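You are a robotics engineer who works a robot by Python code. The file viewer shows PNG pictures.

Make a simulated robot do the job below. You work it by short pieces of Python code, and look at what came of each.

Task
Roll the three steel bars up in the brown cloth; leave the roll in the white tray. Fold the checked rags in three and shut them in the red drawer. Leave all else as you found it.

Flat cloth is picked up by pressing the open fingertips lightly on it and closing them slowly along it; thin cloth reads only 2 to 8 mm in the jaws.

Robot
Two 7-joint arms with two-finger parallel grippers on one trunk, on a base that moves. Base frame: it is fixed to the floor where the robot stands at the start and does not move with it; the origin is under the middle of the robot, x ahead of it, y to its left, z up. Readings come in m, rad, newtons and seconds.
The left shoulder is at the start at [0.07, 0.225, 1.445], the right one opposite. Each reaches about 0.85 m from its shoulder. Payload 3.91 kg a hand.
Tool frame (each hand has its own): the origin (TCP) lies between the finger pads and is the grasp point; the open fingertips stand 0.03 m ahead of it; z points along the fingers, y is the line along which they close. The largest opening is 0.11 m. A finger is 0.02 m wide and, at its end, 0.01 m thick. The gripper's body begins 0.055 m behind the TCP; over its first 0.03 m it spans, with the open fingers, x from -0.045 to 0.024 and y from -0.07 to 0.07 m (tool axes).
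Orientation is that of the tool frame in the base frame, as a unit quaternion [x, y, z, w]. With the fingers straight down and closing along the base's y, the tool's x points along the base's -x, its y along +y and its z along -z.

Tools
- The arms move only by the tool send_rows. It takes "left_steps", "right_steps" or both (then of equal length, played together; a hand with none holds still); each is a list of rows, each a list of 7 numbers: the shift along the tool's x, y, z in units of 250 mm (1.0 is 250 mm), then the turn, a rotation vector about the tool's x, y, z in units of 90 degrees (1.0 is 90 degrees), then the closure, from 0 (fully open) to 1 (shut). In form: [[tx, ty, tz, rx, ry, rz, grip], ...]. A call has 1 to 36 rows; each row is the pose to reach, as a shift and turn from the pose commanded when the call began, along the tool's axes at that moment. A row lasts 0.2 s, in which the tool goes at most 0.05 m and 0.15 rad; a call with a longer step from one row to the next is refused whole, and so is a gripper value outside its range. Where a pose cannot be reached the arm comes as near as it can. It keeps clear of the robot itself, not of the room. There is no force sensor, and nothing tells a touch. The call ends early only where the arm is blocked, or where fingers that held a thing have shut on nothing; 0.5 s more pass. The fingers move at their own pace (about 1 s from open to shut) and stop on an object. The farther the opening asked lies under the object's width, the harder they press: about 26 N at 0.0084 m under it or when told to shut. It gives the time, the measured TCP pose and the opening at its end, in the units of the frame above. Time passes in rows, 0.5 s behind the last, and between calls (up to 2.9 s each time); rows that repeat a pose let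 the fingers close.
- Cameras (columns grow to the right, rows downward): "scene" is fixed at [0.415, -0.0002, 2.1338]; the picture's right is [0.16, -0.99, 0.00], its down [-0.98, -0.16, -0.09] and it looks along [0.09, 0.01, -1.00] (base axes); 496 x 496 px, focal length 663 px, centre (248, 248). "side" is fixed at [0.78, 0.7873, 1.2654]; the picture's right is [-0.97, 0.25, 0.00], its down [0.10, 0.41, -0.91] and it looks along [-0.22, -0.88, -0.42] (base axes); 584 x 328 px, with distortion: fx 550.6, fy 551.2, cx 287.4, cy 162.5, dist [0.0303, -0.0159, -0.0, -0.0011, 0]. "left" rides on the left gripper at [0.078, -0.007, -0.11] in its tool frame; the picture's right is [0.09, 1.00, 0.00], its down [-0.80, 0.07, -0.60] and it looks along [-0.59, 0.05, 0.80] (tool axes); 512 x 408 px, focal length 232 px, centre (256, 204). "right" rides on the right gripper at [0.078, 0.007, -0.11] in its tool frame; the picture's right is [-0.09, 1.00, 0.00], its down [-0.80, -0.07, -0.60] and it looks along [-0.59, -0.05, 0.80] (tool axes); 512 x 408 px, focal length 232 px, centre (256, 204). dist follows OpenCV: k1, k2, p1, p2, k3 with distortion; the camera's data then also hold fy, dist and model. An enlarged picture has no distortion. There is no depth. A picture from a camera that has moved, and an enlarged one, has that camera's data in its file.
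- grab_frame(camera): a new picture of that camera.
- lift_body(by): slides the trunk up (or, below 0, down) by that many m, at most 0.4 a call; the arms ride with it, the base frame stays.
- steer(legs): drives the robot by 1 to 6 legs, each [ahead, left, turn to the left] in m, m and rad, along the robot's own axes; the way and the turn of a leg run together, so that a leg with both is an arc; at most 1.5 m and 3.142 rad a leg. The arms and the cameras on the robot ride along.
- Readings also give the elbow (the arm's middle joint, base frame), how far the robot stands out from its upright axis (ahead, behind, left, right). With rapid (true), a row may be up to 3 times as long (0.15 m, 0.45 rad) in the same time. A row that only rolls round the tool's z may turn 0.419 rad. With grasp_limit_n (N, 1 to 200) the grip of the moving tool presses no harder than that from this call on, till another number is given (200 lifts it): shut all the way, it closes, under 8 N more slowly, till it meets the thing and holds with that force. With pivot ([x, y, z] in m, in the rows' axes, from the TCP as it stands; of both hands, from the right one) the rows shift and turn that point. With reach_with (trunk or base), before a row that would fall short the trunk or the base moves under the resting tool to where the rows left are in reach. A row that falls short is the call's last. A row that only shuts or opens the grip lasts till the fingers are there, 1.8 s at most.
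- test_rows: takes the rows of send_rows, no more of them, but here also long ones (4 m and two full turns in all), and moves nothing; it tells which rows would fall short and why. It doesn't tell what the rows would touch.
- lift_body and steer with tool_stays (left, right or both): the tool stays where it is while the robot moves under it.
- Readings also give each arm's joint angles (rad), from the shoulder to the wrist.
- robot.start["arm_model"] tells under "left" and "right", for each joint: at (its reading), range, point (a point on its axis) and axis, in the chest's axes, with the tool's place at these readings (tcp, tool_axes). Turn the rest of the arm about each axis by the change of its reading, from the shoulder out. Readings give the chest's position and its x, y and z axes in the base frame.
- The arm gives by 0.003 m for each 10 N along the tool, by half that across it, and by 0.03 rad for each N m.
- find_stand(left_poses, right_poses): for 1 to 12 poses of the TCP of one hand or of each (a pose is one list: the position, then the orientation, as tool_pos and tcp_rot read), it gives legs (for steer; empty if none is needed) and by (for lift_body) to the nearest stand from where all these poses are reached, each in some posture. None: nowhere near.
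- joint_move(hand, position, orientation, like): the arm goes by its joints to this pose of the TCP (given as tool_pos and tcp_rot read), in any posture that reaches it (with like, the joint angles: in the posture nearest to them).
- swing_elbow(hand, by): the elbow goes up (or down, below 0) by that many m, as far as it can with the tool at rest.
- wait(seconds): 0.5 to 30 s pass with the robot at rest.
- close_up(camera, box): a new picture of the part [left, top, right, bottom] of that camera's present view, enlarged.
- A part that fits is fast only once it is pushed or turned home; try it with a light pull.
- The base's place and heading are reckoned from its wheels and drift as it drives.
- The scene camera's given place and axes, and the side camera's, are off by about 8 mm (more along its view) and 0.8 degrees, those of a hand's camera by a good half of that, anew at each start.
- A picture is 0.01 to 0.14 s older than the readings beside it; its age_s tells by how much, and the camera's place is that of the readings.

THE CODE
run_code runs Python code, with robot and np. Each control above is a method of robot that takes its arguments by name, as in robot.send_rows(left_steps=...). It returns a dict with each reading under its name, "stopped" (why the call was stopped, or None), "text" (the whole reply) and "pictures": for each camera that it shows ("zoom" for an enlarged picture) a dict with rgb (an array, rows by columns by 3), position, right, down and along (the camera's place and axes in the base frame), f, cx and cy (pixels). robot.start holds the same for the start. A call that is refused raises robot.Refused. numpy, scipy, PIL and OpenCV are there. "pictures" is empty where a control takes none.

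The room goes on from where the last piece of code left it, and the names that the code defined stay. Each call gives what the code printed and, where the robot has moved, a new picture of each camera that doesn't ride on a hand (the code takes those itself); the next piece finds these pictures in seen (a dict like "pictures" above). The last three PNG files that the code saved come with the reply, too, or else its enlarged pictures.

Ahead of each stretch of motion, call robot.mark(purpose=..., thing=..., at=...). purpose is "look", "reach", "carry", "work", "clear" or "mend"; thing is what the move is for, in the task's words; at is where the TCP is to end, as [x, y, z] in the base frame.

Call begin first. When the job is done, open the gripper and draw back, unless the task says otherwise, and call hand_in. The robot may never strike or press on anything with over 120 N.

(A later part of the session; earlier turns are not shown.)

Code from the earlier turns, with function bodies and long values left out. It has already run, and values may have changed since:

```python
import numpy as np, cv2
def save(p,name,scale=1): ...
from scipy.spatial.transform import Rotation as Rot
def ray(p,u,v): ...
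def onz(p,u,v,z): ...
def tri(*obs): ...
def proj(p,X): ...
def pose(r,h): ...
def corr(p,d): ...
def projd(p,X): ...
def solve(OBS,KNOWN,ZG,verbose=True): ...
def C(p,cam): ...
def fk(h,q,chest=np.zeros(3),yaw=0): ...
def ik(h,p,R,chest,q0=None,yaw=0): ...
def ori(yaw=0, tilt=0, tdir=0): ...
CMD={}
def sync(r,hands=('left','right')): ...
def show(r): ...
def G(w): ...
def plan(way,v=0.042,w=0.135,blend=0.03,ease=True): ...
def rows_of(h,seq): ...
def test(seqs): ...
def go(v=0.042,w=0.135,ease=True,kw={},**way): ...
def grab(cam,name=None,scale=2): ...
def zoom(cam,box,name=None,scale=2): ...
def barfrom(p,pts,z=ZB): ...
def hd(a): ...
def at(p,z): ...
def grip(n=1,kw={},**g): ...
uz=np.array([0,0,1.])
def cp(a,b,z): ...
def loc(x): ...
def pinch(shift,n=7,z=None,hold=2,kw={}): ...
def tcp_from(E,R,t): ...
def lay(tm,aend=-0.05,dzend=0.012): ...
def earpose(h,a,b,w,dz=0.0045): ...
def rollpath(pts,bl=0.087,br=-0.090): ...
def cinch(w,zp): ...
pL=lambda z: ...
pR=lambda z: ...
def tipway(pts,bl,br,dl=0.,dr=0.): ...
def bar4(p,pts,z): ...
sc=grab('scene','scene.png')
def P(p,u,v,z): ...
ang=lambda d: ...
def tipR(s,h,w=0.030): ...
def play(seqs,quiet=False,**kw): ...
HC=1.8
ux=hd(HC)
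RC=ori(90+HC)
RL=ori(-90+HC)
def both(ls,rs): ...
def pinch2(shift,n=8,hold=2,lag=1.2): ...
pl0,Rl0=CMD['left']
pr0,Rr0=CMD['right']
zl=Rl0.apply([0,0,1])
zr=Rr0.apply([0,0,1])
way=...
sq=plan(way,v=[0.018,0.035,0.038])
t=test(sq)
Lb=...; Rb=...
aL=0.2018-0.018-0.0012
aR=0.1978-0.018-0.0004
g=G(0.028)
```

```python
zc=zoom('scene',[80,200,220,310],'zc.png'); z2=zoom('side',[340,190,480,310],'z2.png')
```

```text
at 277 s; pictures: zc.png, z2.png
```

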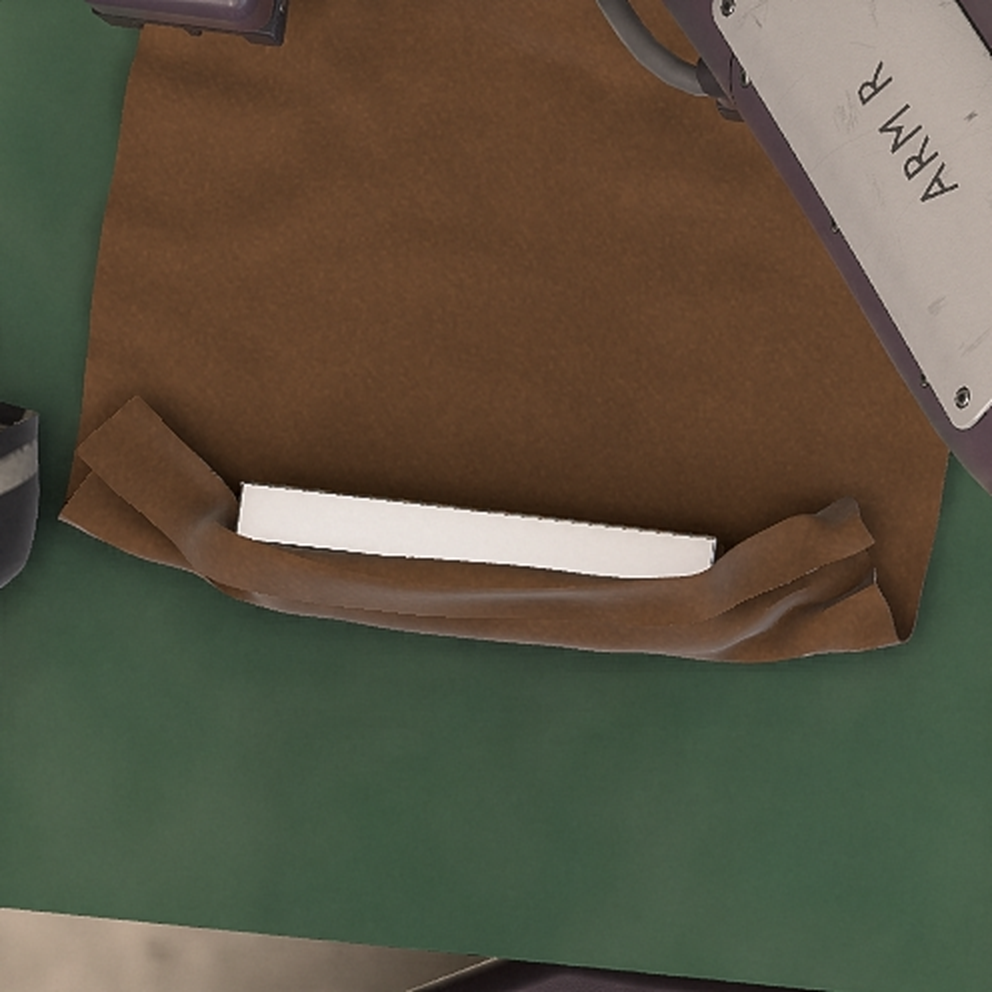

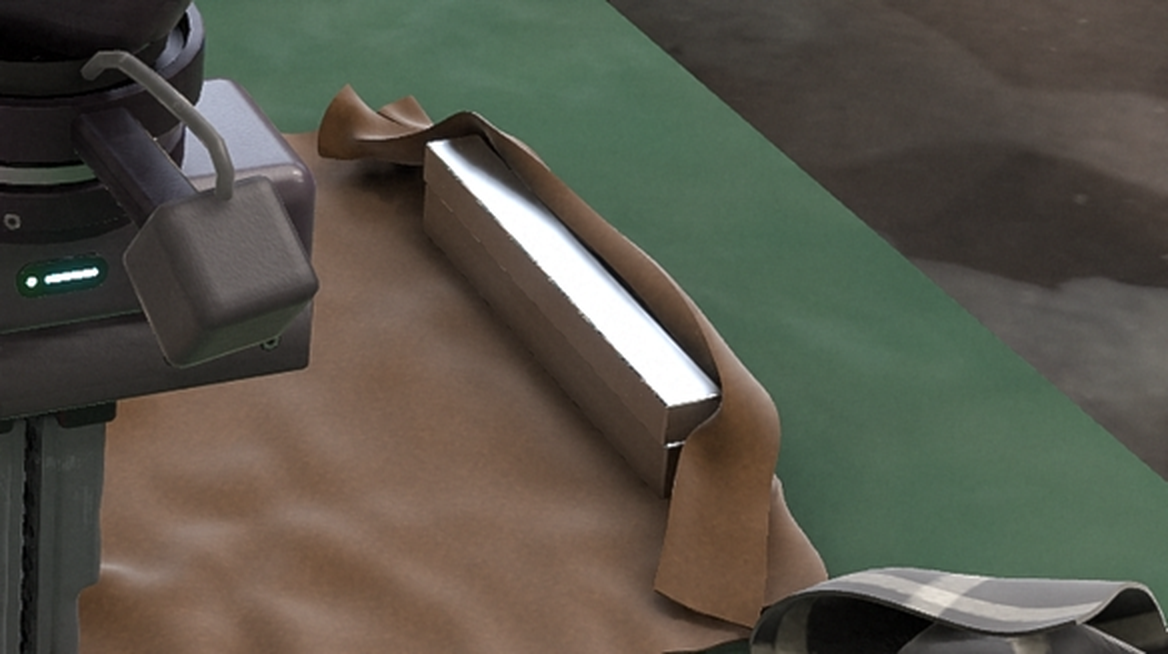

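```python
pts=[(0.163,0.018,0,0),(0.135,0.065,-3,0),(0.09,0.115,-7,0),(0.03,0.148,-11,0),(-0.03,0.146,-15,0),(-0.082,0.116,-18,0),(-0.108,0.07,-20,0),(-0.116,0.032,-20,0),(-0.115,0.016,-20,0)]
way=rollpath(pts,bl=0.081,br=-0.081)
sq=plan(way,v=[0.018,0.03,0.036,0.036,0.036,0.036,0.03,0.025,0.015],w=0.1); t=test(sq)
if 'every row' in t['text']:
    robot.mark(purpose='work',thing='brown cloth',at=sq['right'][-1][0].tolist())
    r=play(sq)
    zc=zoom('scene',[80,220,220,350],'zc.png'); Rb=grab('right','right.png'); z2=zoom('side',[350,180,560,320],'z2.png')
```

```text
17 rows: every row is in reach
stopped: None t 281.6 base [0.0785, 0.1468, 0.0] chest [0.0799, 0.1484, 1.3736]
left [0.332  0.2645 0.8636] err [ 0.0017  0.0001 -0.0016] rot [-0.  -0.5  0.3] w 0.0022 q [ 1.17  0.48 -2.31  2.06 -0.76 -1.08  1.41]
right [0.3366 0.1031 0.8643] err [ 0.0013  0.0006 -0.0009] rot [-0.1 -0.1 -0. ] w 0.0065 q [ 1.18  0.17 -2.26  1.92 -1.03 -0.96  1.72]
at 282 s; pictures: scene, side, zc.png, right.png, z2.png
```

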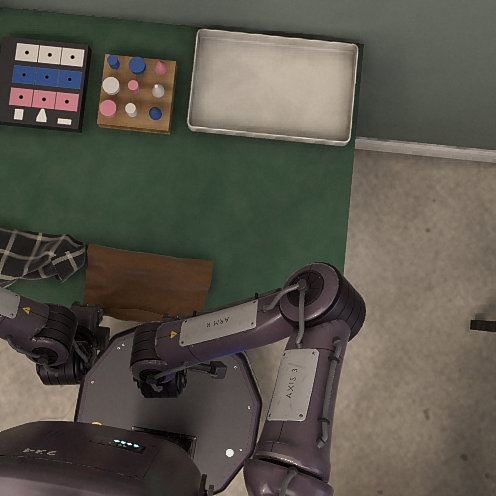

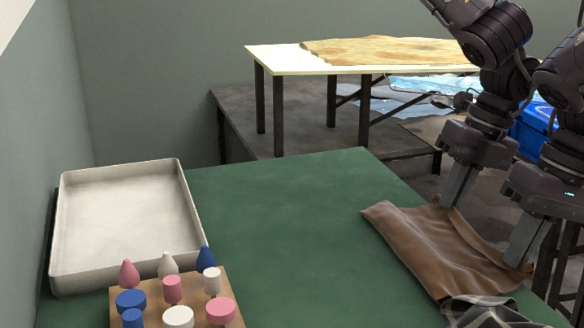

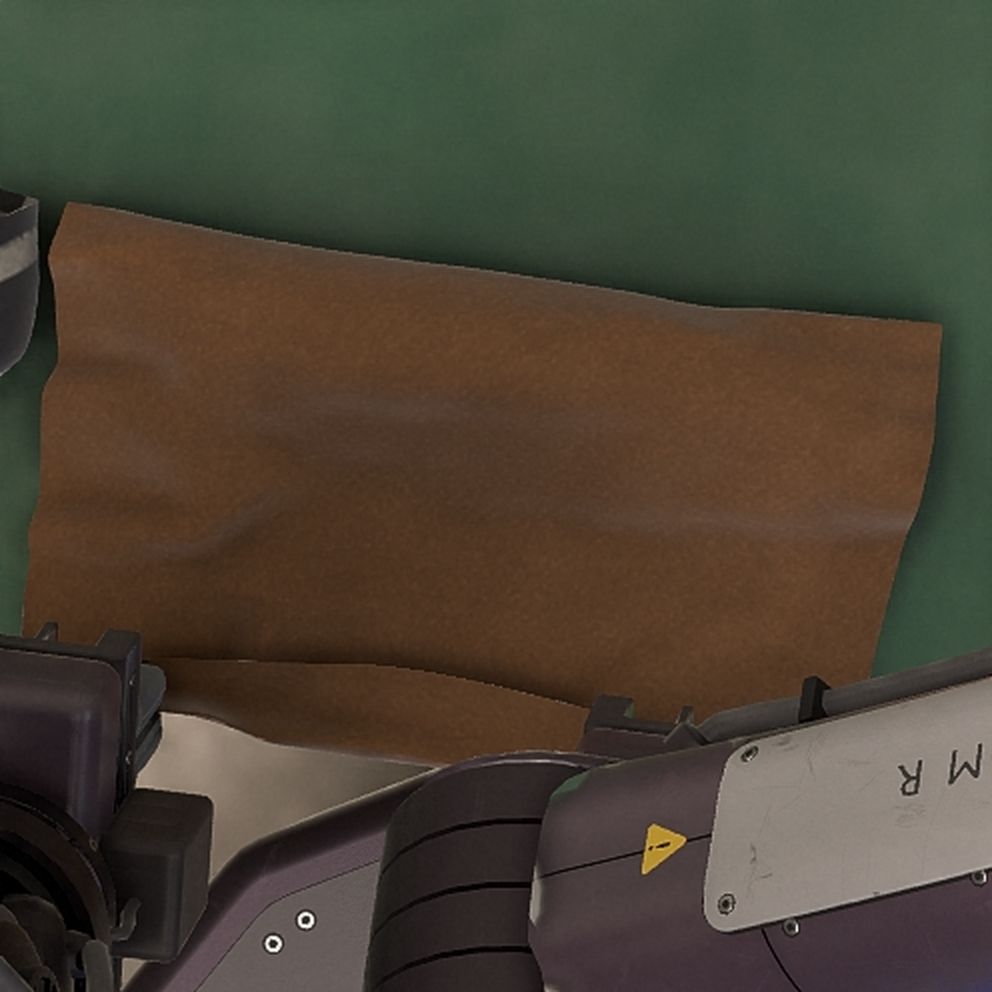

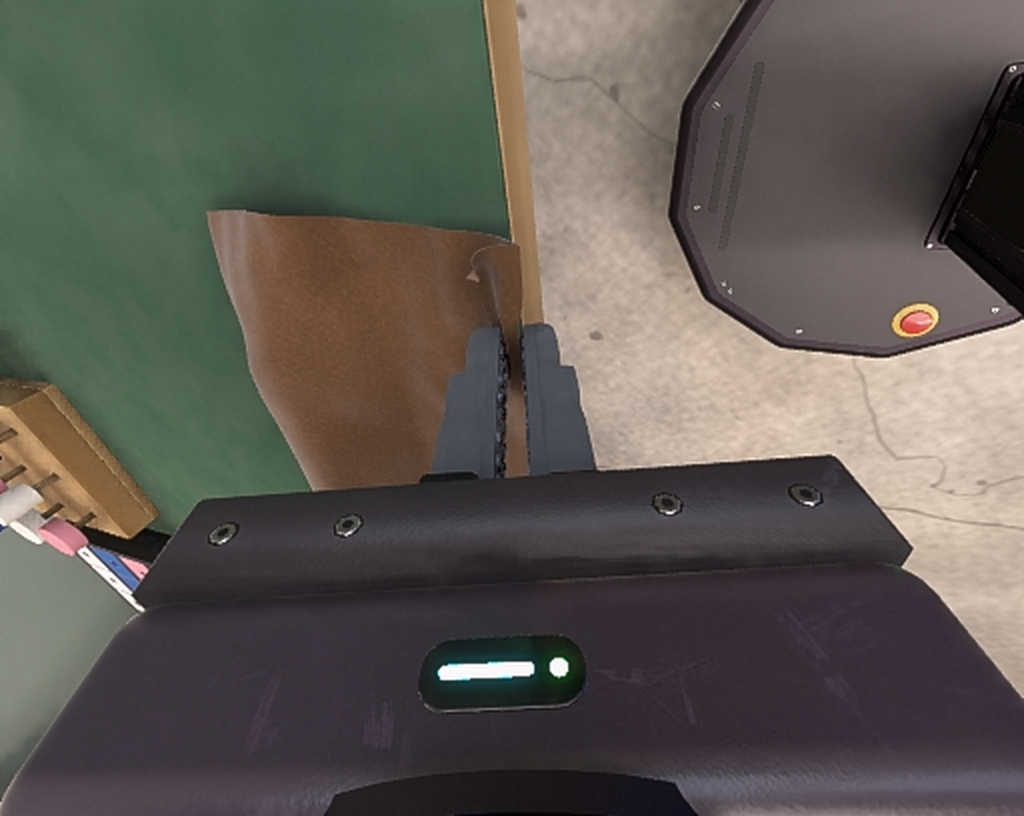

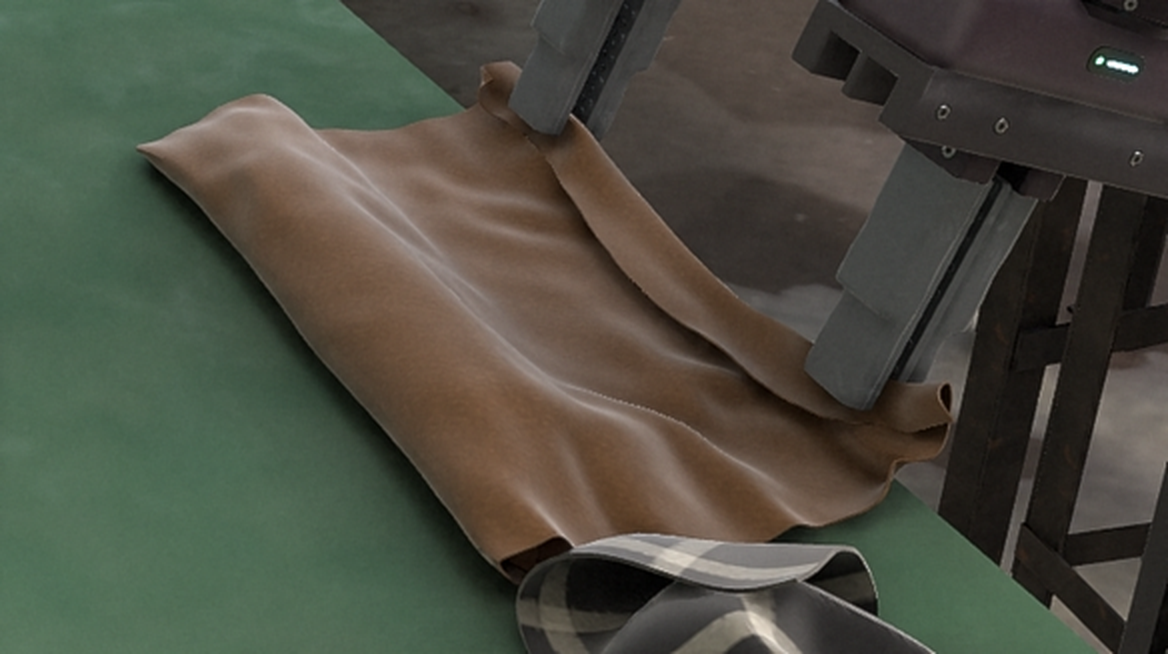

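```python
for u,v in [(70,203),(240,238),(480,268),(700,305),(941,325)]: print('far',loc(P(zc,u,v,0.832)).round(4))
for u,v in [(320,405),(460,410),(600,420)]: print('crest',loc(P(zc,u,v,0.853)).round(4))
zold=zoom('scene',[80,200,220,310])
for u,v in [(243,484),(716,536),(238,535),(620,578)]: print('bar before',loc(P(zold,u,v,0.8485)).round(4))
Lb=grab('left','left.png'); z1=zoom('right',[90,90,290,250],'z1.png')
```

```text
far [0.0177 0.1154 0.832 ]
far [0.0143 0.0679 0.832 ]
far [0.0148 0.0015 0.832 ]
far [ 0.0126 -0.0597  0.832 ]
far [ 0.0159 -0.1259  0.832 ]
crest [-0.0286  0.0358  0.853 ]
crest [-0.0249 -0.0017  0.853 ]
crest [-0.0227 -0.0394  0.853 ]
bar before [0.0046 0.0624 0.8485]
bar before [ 0.0074 -0.0663  0.8485]
bar before [-0.0093  0.0618  0.8485]
bar before [-0.0072 -0.0422  0.8485]
at 282 s; pictures: left.png, z1.png
```

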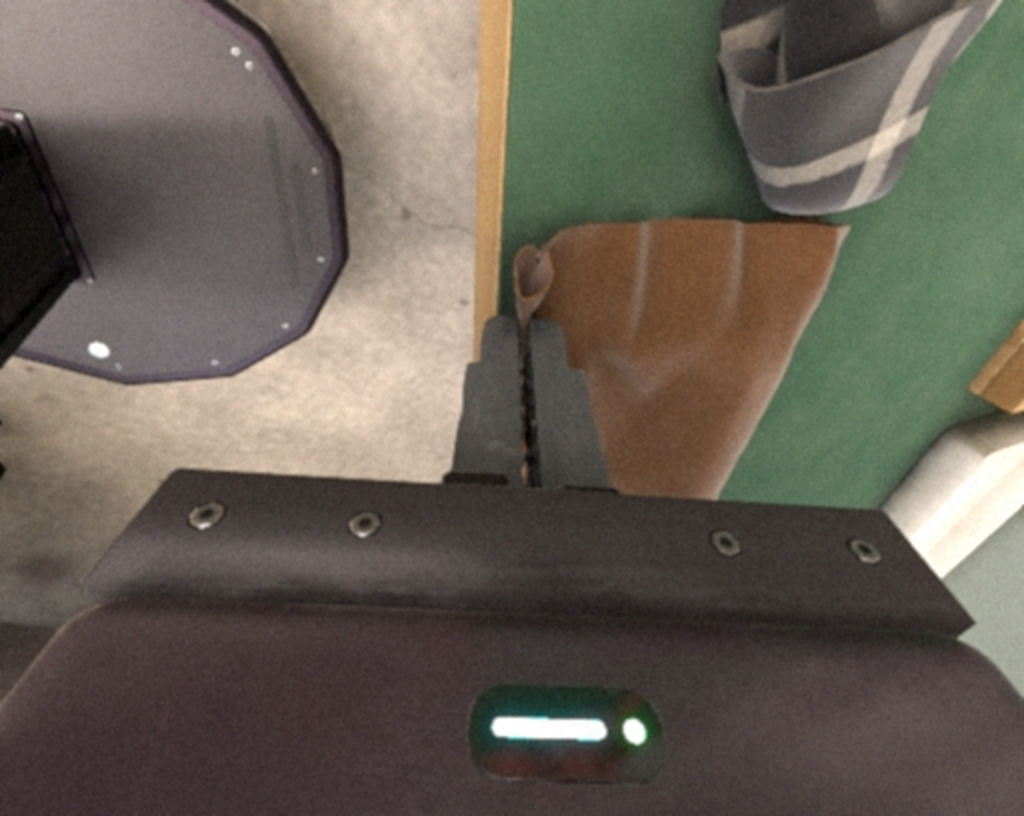

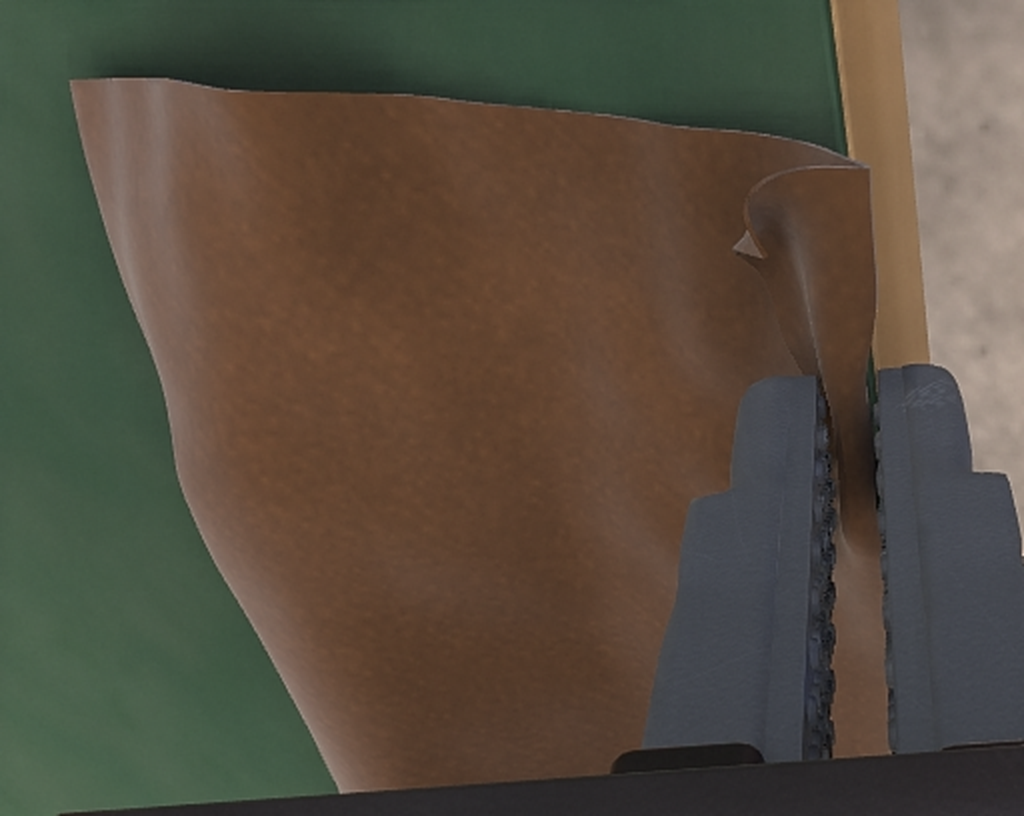

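```python
HB=HC+1.2; PB=cp(-0.008,-0.002,0); vx=hd(HB); vy=hd(HB+90); LEAN=12; BB=0.047
def bgrip(c,z,back=0.,hb=None,lean=None,bb=None):
    """both TCP poses for fingertips at bundle centre c (xy), tip height z"""
    hb=HB if hb is None else hb; lean=LEAN if lean is None else lean; bb=BB if bb is None else bb; out={}
    for h,s in (('left',1),('right',-1)):
        R=ori(-90*s+hb,lean,hb+90*s)
        if back: R=Rot.from_rotvec(hd(hb+90)*np.radians(-back))*R
        out[h]=(tcp_from(at(c,z)+hd(hb+90)*bb*s,R,[0,0,0.03]),R)
    return out
def bway(items):
    way={'left':[],'right':[]}
    for c,z,g,*kw in items:
        o=bgrip(c,z,**(kw[0] if kw else {}))
        for h in way: way[h].append((o[h][0],o[h][1],g))
    return way
pl0,Rl0=CMD['left']; pr0,Rr0=CMD['right']
robot.mark(purpose='clear',thing='brown cloth',at=(pr0+[0,0,0.03]).tolist())
g=G(0.020)
r=play(both([(pl0-ux*0.004,Rl0,g)]*2,[(pr0-ux*0.004,Rr0,g)]*2),quiet=True)
way=bway([(PB-vx*0.02,0.880,G(0.055),dict(bb=0.056)),(PB,0.868,G(0.062))])
way['left'].insert(0,(pl0-ux*0.008+uz*0.028,None,G(0.026))); way['right'].insert(0,(pr0-ux*0.008+uz*0.028,None,G(0.026)))
sq=plan(way,v=[0.02,0.035,0.02]); t=test(sq)
if 'every row' in t['text']:
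    robot.mark(purpose='reach',thing='roll of bars in the brown cloth',at=sq['right'][-1][0].tolist())
    r=play(sq)
    Rb=grab('right','right.png'); Lb=grab('left','left.png'); z2=zoom('side',[330,150,560,320],'z2.png')
```

```text
8 rows: every row is in reach
stopped: None t 284.8 base [0.0785, 0.1468, 0.0] chest [0.081, 0.1483, 1.3741]
left [0.4481 0.2382 0.8973] err [ 0.0008 -0.0001 -0.    ] rot [ 0.2 -0.3  0.3] w 0.0604 q [ 1.34  0.62 -2.07  1.83 -0.79 -0.26  1.16]
right [0.4535 0.1328 0.8972] err [ 0.0006  0.0008 -0.0001] rot [-0.1 -0.1 -0.2] w 0.0604 q [ 1.37  0.35 -2.09  1.7  -0.81 -0.2   1.23]
at 285 s; pictures: scene, side, right.png, left.png, z2.png
```

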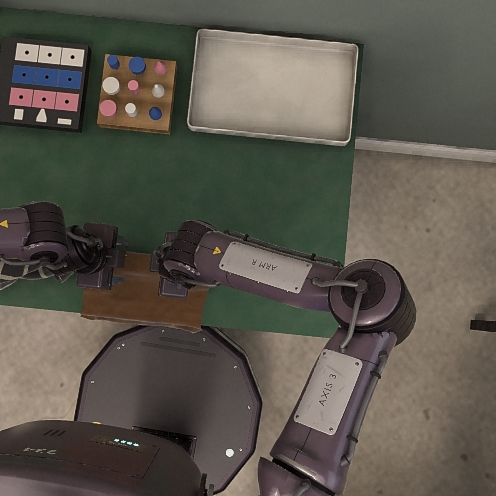

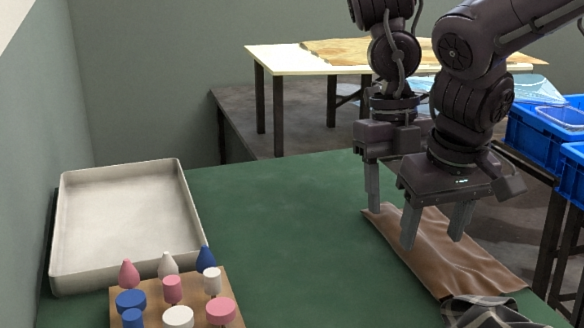

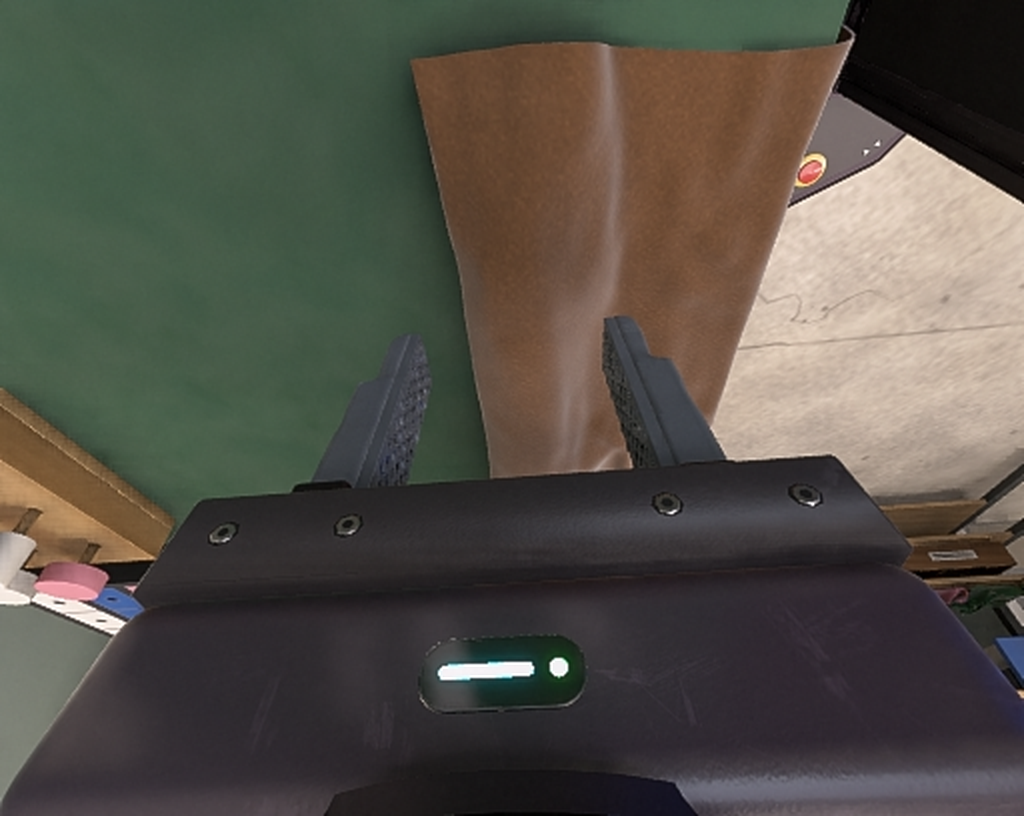

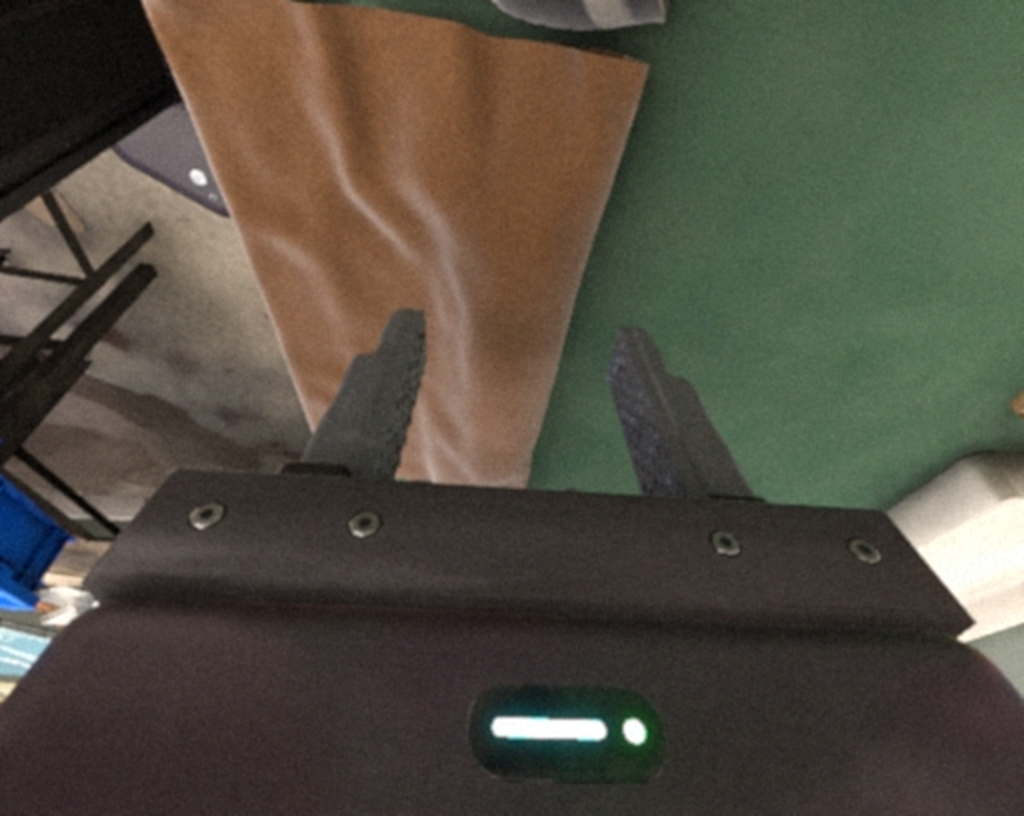

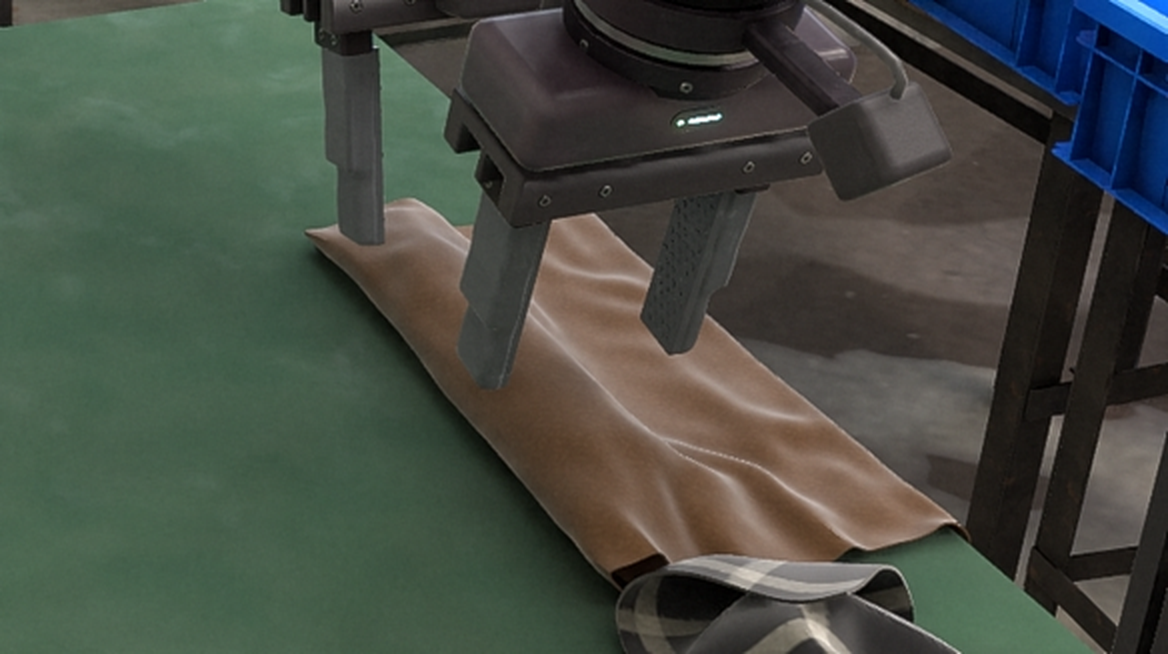

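```python
robot.mark(purpose='reach',thing='roll of bars in the brown cloth',at=bgrip(PB,0.8245)['right'][0].tolist())
r=go(v=[0.015,0.01],**bway([(PB-vx*0.004,0.840,G(0.064)),(PB-vx*0.004,0.8250,G(0.064))]))
z2=zoom('side',[330,170,530,320],'z2.png')
sq=bway([(PB-vx*d,0.8245,G(w)) for d,w in [(0.004,0.054),(0.003,0.046),(0.002,0.038),(0.001,0.030),(0,0.022),(0,0.0),(0,0.0)]])
r=play(sq)
Rb=grab('right','right.png'); Lb=grab('left','left.png'); z3=zoom('side',[330,170,530,320],'z3.png')
```

```text
stopped: None t 286.4 base [0.0785, 0.1468, 0.0] chest [0.0811, 0.1483, 1.3743]
left [0.4449 0.2384 0.8539] err [ 0.0016  0.0003 -0.0004] rot [ 0.2 -0.3  0.3] w 0.0632 q [ 1.27  0.56 -2.12  1.72 -0.69 -0.27  1.1 ]
right [0.4495 0.1322 0.8536] err [ 0.0006  0.0004 -0.0007] rot [-0.2 -0.1 -0.2] w 0.0634 q [ 1.28  0.32 -2.12  1.59 -0.73 -0.22  1.16]
stopped: None t 289.5 base [0.0786, 0.1468, 0.0] chest [0.0801, 0.1481, 1.3744]
left [0.4484 0.238  0.8545] err [ 0.0011 -0.0003  0.0007] rot [-0.3 -0.6 -0.1] w 0.0262 q [ 1.27  0.56 -2.12  1.71 -0.68 -0.26  1.09]
right [0.4539 0.1325 0.8549] err [0.001  0.0005 0.0011] rot [ 0.3 -0.2 -0.3] w 0.0262 q [ 1.28  0.32 -2.12  1.58 -0.72 -0.21  1.15]
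at 291 s; pictures: scene, side, right.png, left.png, z3.png
```

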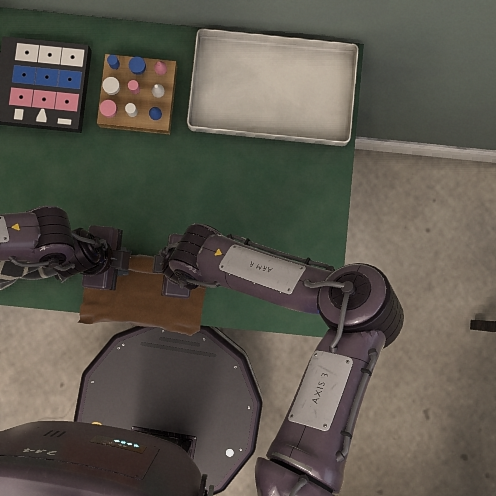

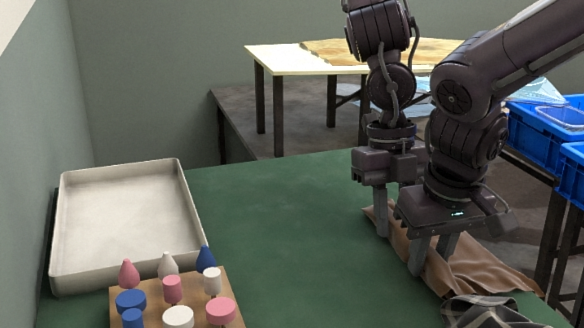

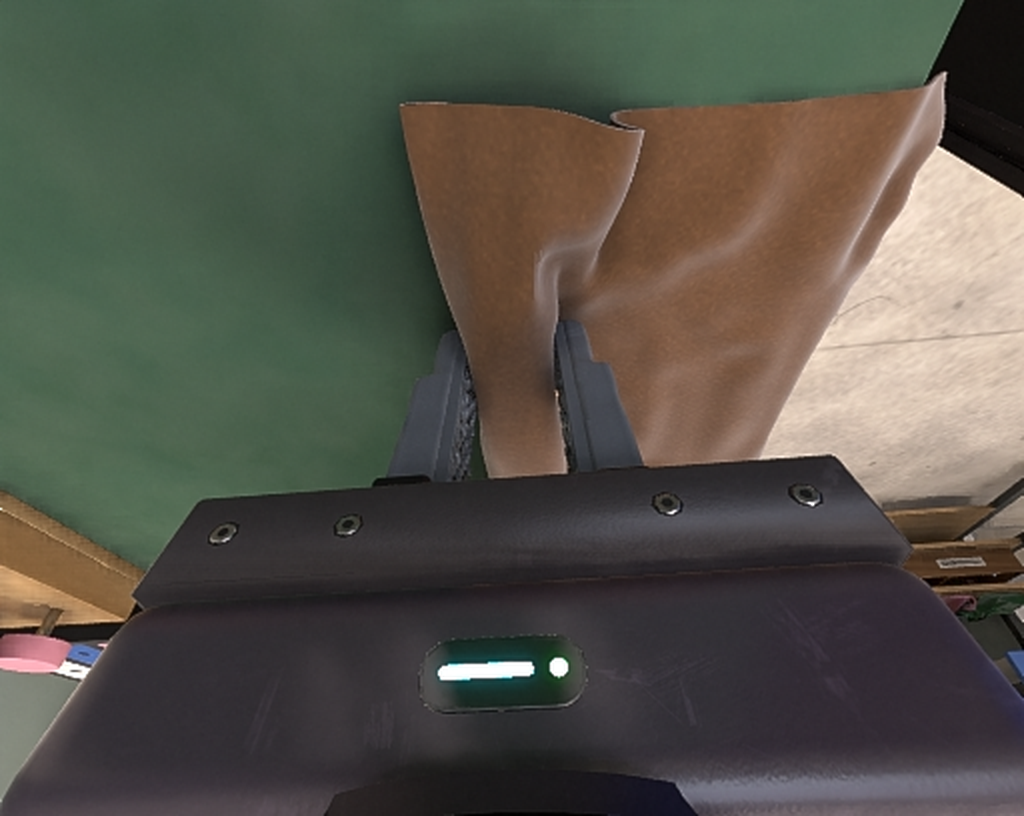

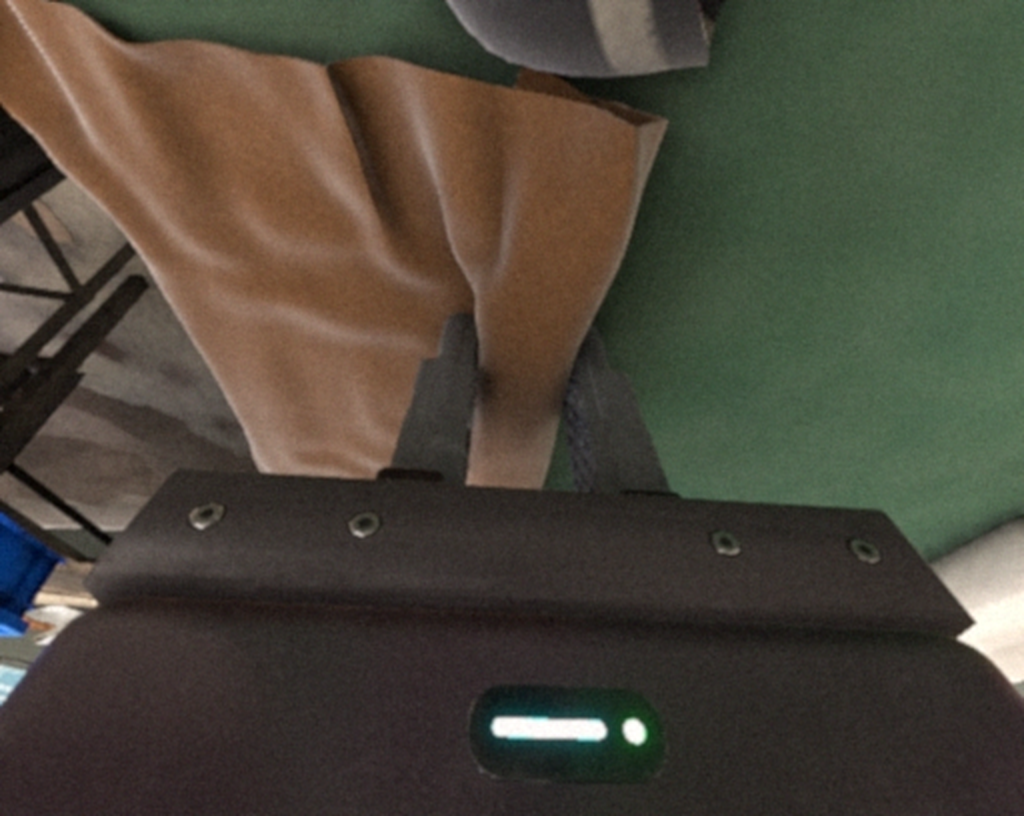

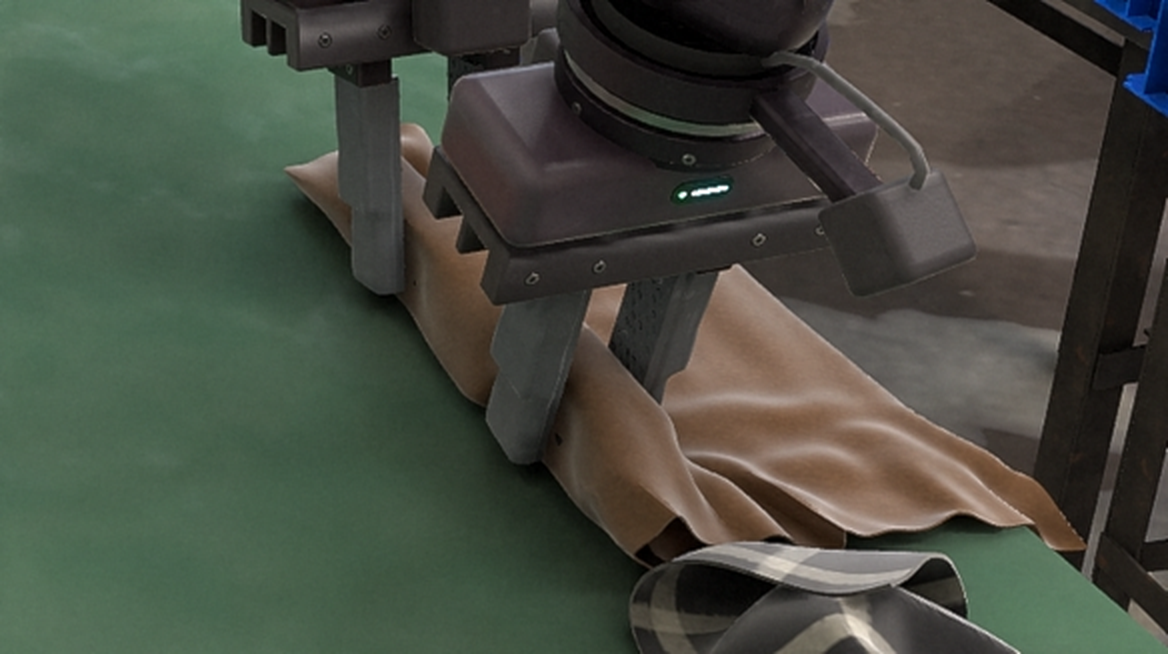

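```python
robot.mark(purpose='work',thing='roll of bars in the brown cloth',at=bgrip(PB+vx*0.003,0.845)['right'][0].tolist())
r=go(v=0.008,**bway([(PB+vx*0.003,0.845,1.0)]))
Rb=grab('right','right.png'); z3=zoom('side',[330,170,530,320],'z3.png')
```

```text
stopped: None t 292.6 base [0.0785, 0.1468, 0.0] chest [0.0819, 0.1483, 1.3749]
left [0.4512 0.2381 0.8737] err [ 0.0009 -0.0004 -0.0006] rot [-0.2 -0.3  0.1] w 0.0262 q [ 1.3   0.59 -2.1   1.76 -0.73 -0.26  1.11]
right [0.4567 0.1323 0.8739] err [ 0.0009  0.0002 -0.0004] rot [ 0.3 -0.2 -0.3] w 0.0264 q [ 1.33  0.34 -2.12  1.64 -0.75 -0.2   1.18]
at 293 s; pictures: scene, side, right.png, z3.png
```

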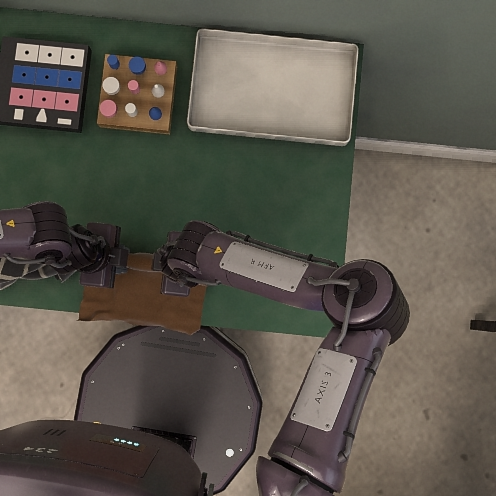

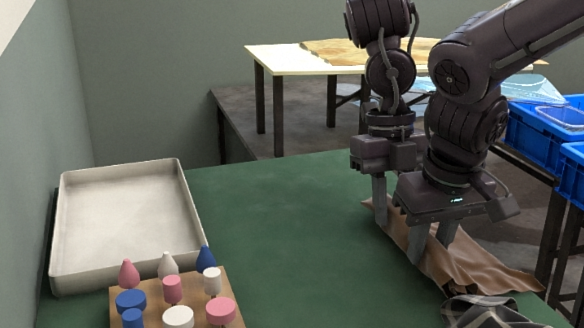

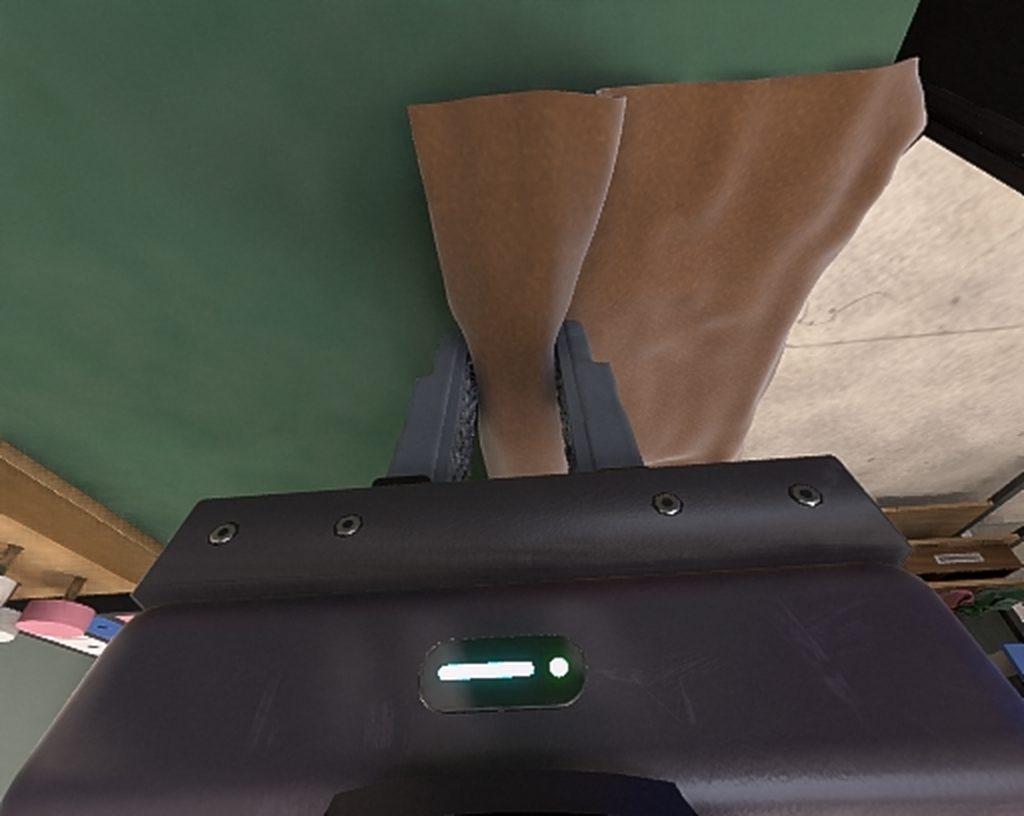

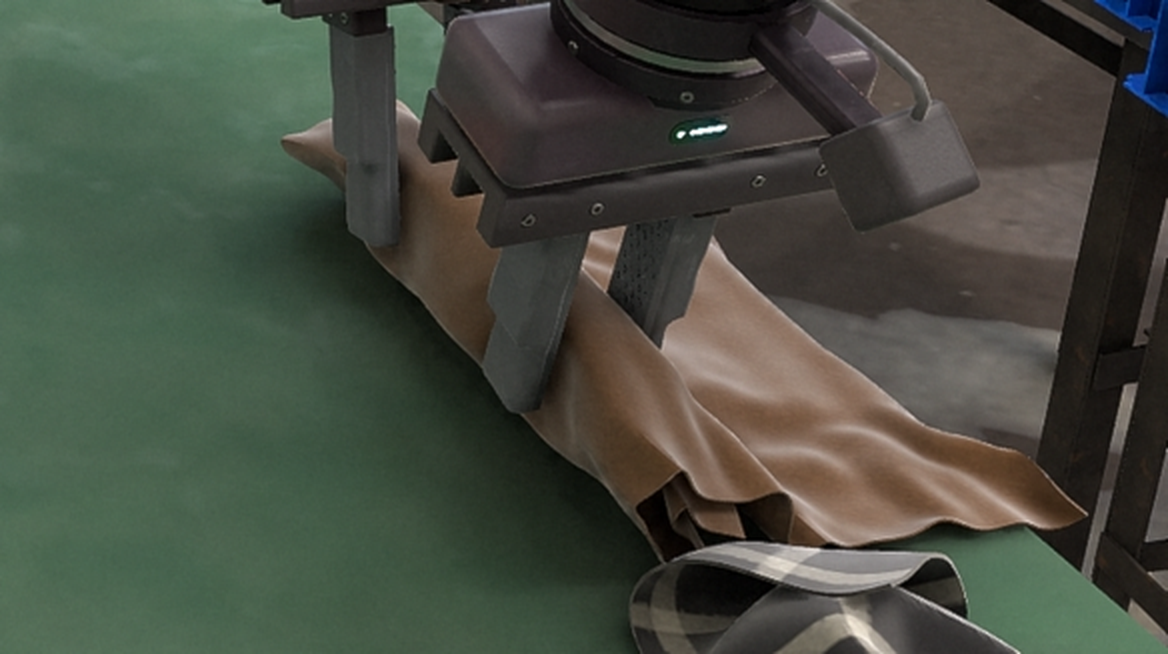

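```python
PB2=np.array([0.468,0.155,0]); kw=dict(hb=2.0)
way=bway([(PB+vx*0.05,0.90,1.0),(PB2+vx*0.125+vy*0.01,0.958,1.0,kw),(PB2+vx*0.150,0.968,1.0,kw)])
sq=plan(way,v=[0.03,0.034,0.025]); t=test(sq)
if 'every row' in t['text']:
    robot.mark(purpose='work',thing='roll of bars in the brown cloth',at=bgrip(PB2,0.8255)['right'][0].tolist())
    r=play(sq)
    z3=zoom('side',[200,90,440,300],'z3.png')
```

```text
9 rows: every row is in reach
stopped: None t 294.8 base [0.0785, 0.1468, 0.0] chest [0.0834, 0.148, 1.376]
left [0.6175 0.2156 0.998 ] err [ 0.0016 -0.0005  0.0007] rot [-0.3 -0.2  0.1] w 0.0262 q [ 1.55  0.4  -1.94  1.37 -1.01  0.16  1.04]
right [0.6214 0.1098 0.9989] err [0.0017 0.0002 0.0016] rot [ 0. -0. -0.] w 0.0264 q [ 1.58  0.29 -2.    1.3  -0.98  0.22  1.03]
at 295 s; pictures: scene, side, z3.png
```

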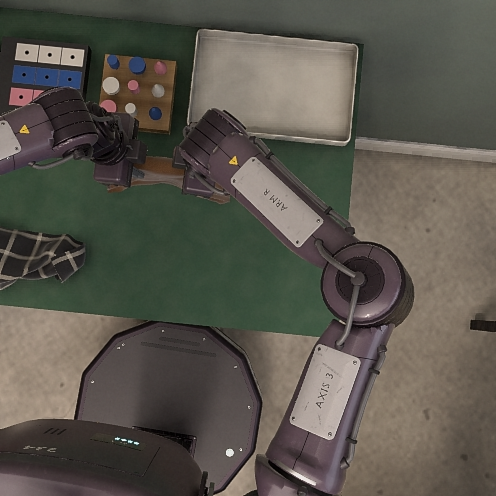

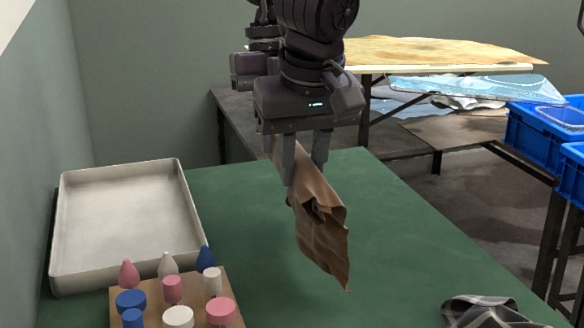

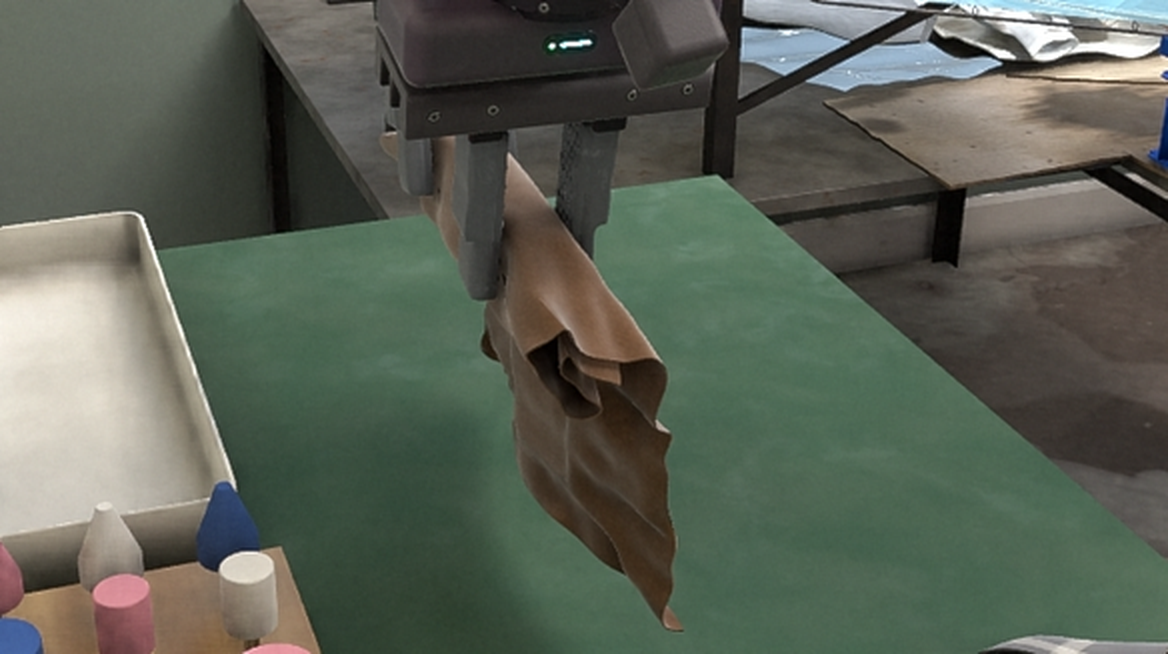

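```python
way=bway([(PB2+vx*0.132,0.950,1.0,kw),(PB2+vx*0.070,0.885,1.0,kw),(PB2+vx*0.022,0.840,1.0,kw),(PB2+vx*0.002,0.831,1.0,kw),(PB2,0.8258,1.0,kw)])
sq=plan(way,v=[0.018,0.028,0.028,0.016,0.006]); t=test(sq)
if 'every row' in t['text']:
    r=play(sq)
    Rb=grab('right','right.png'); Lb=grab('left','left.png'); z3=zoom('side',[280,160,480,310],'z3.png')
```

```text
12 rows: every row is in reach
stopped: None t 299.3 base [0.0786, 0.1468, 0.0] chest [0.0814, 0.148, 1.3738]
left [0.4674 0.2086 0.8555] err [0.0013 0.0004 0.0004] rot [-0.1 -0.2  0.3] w 0.0264 q [ 1.27  0.46 -2.09  1.62 -0.72 -0.22  1.12]
right [0.4718 0.1025 0.8576] err [0.0019 0.0007 0.0025] rot [ 0.1 -0.4 -0.1] w 0.0264 q [ 1.31  0.39 -2.13  1.59 -0.71 -0.18  1.1 ]
at 299 s; pictures: scene, side, right.png, left.png, z3.png
```

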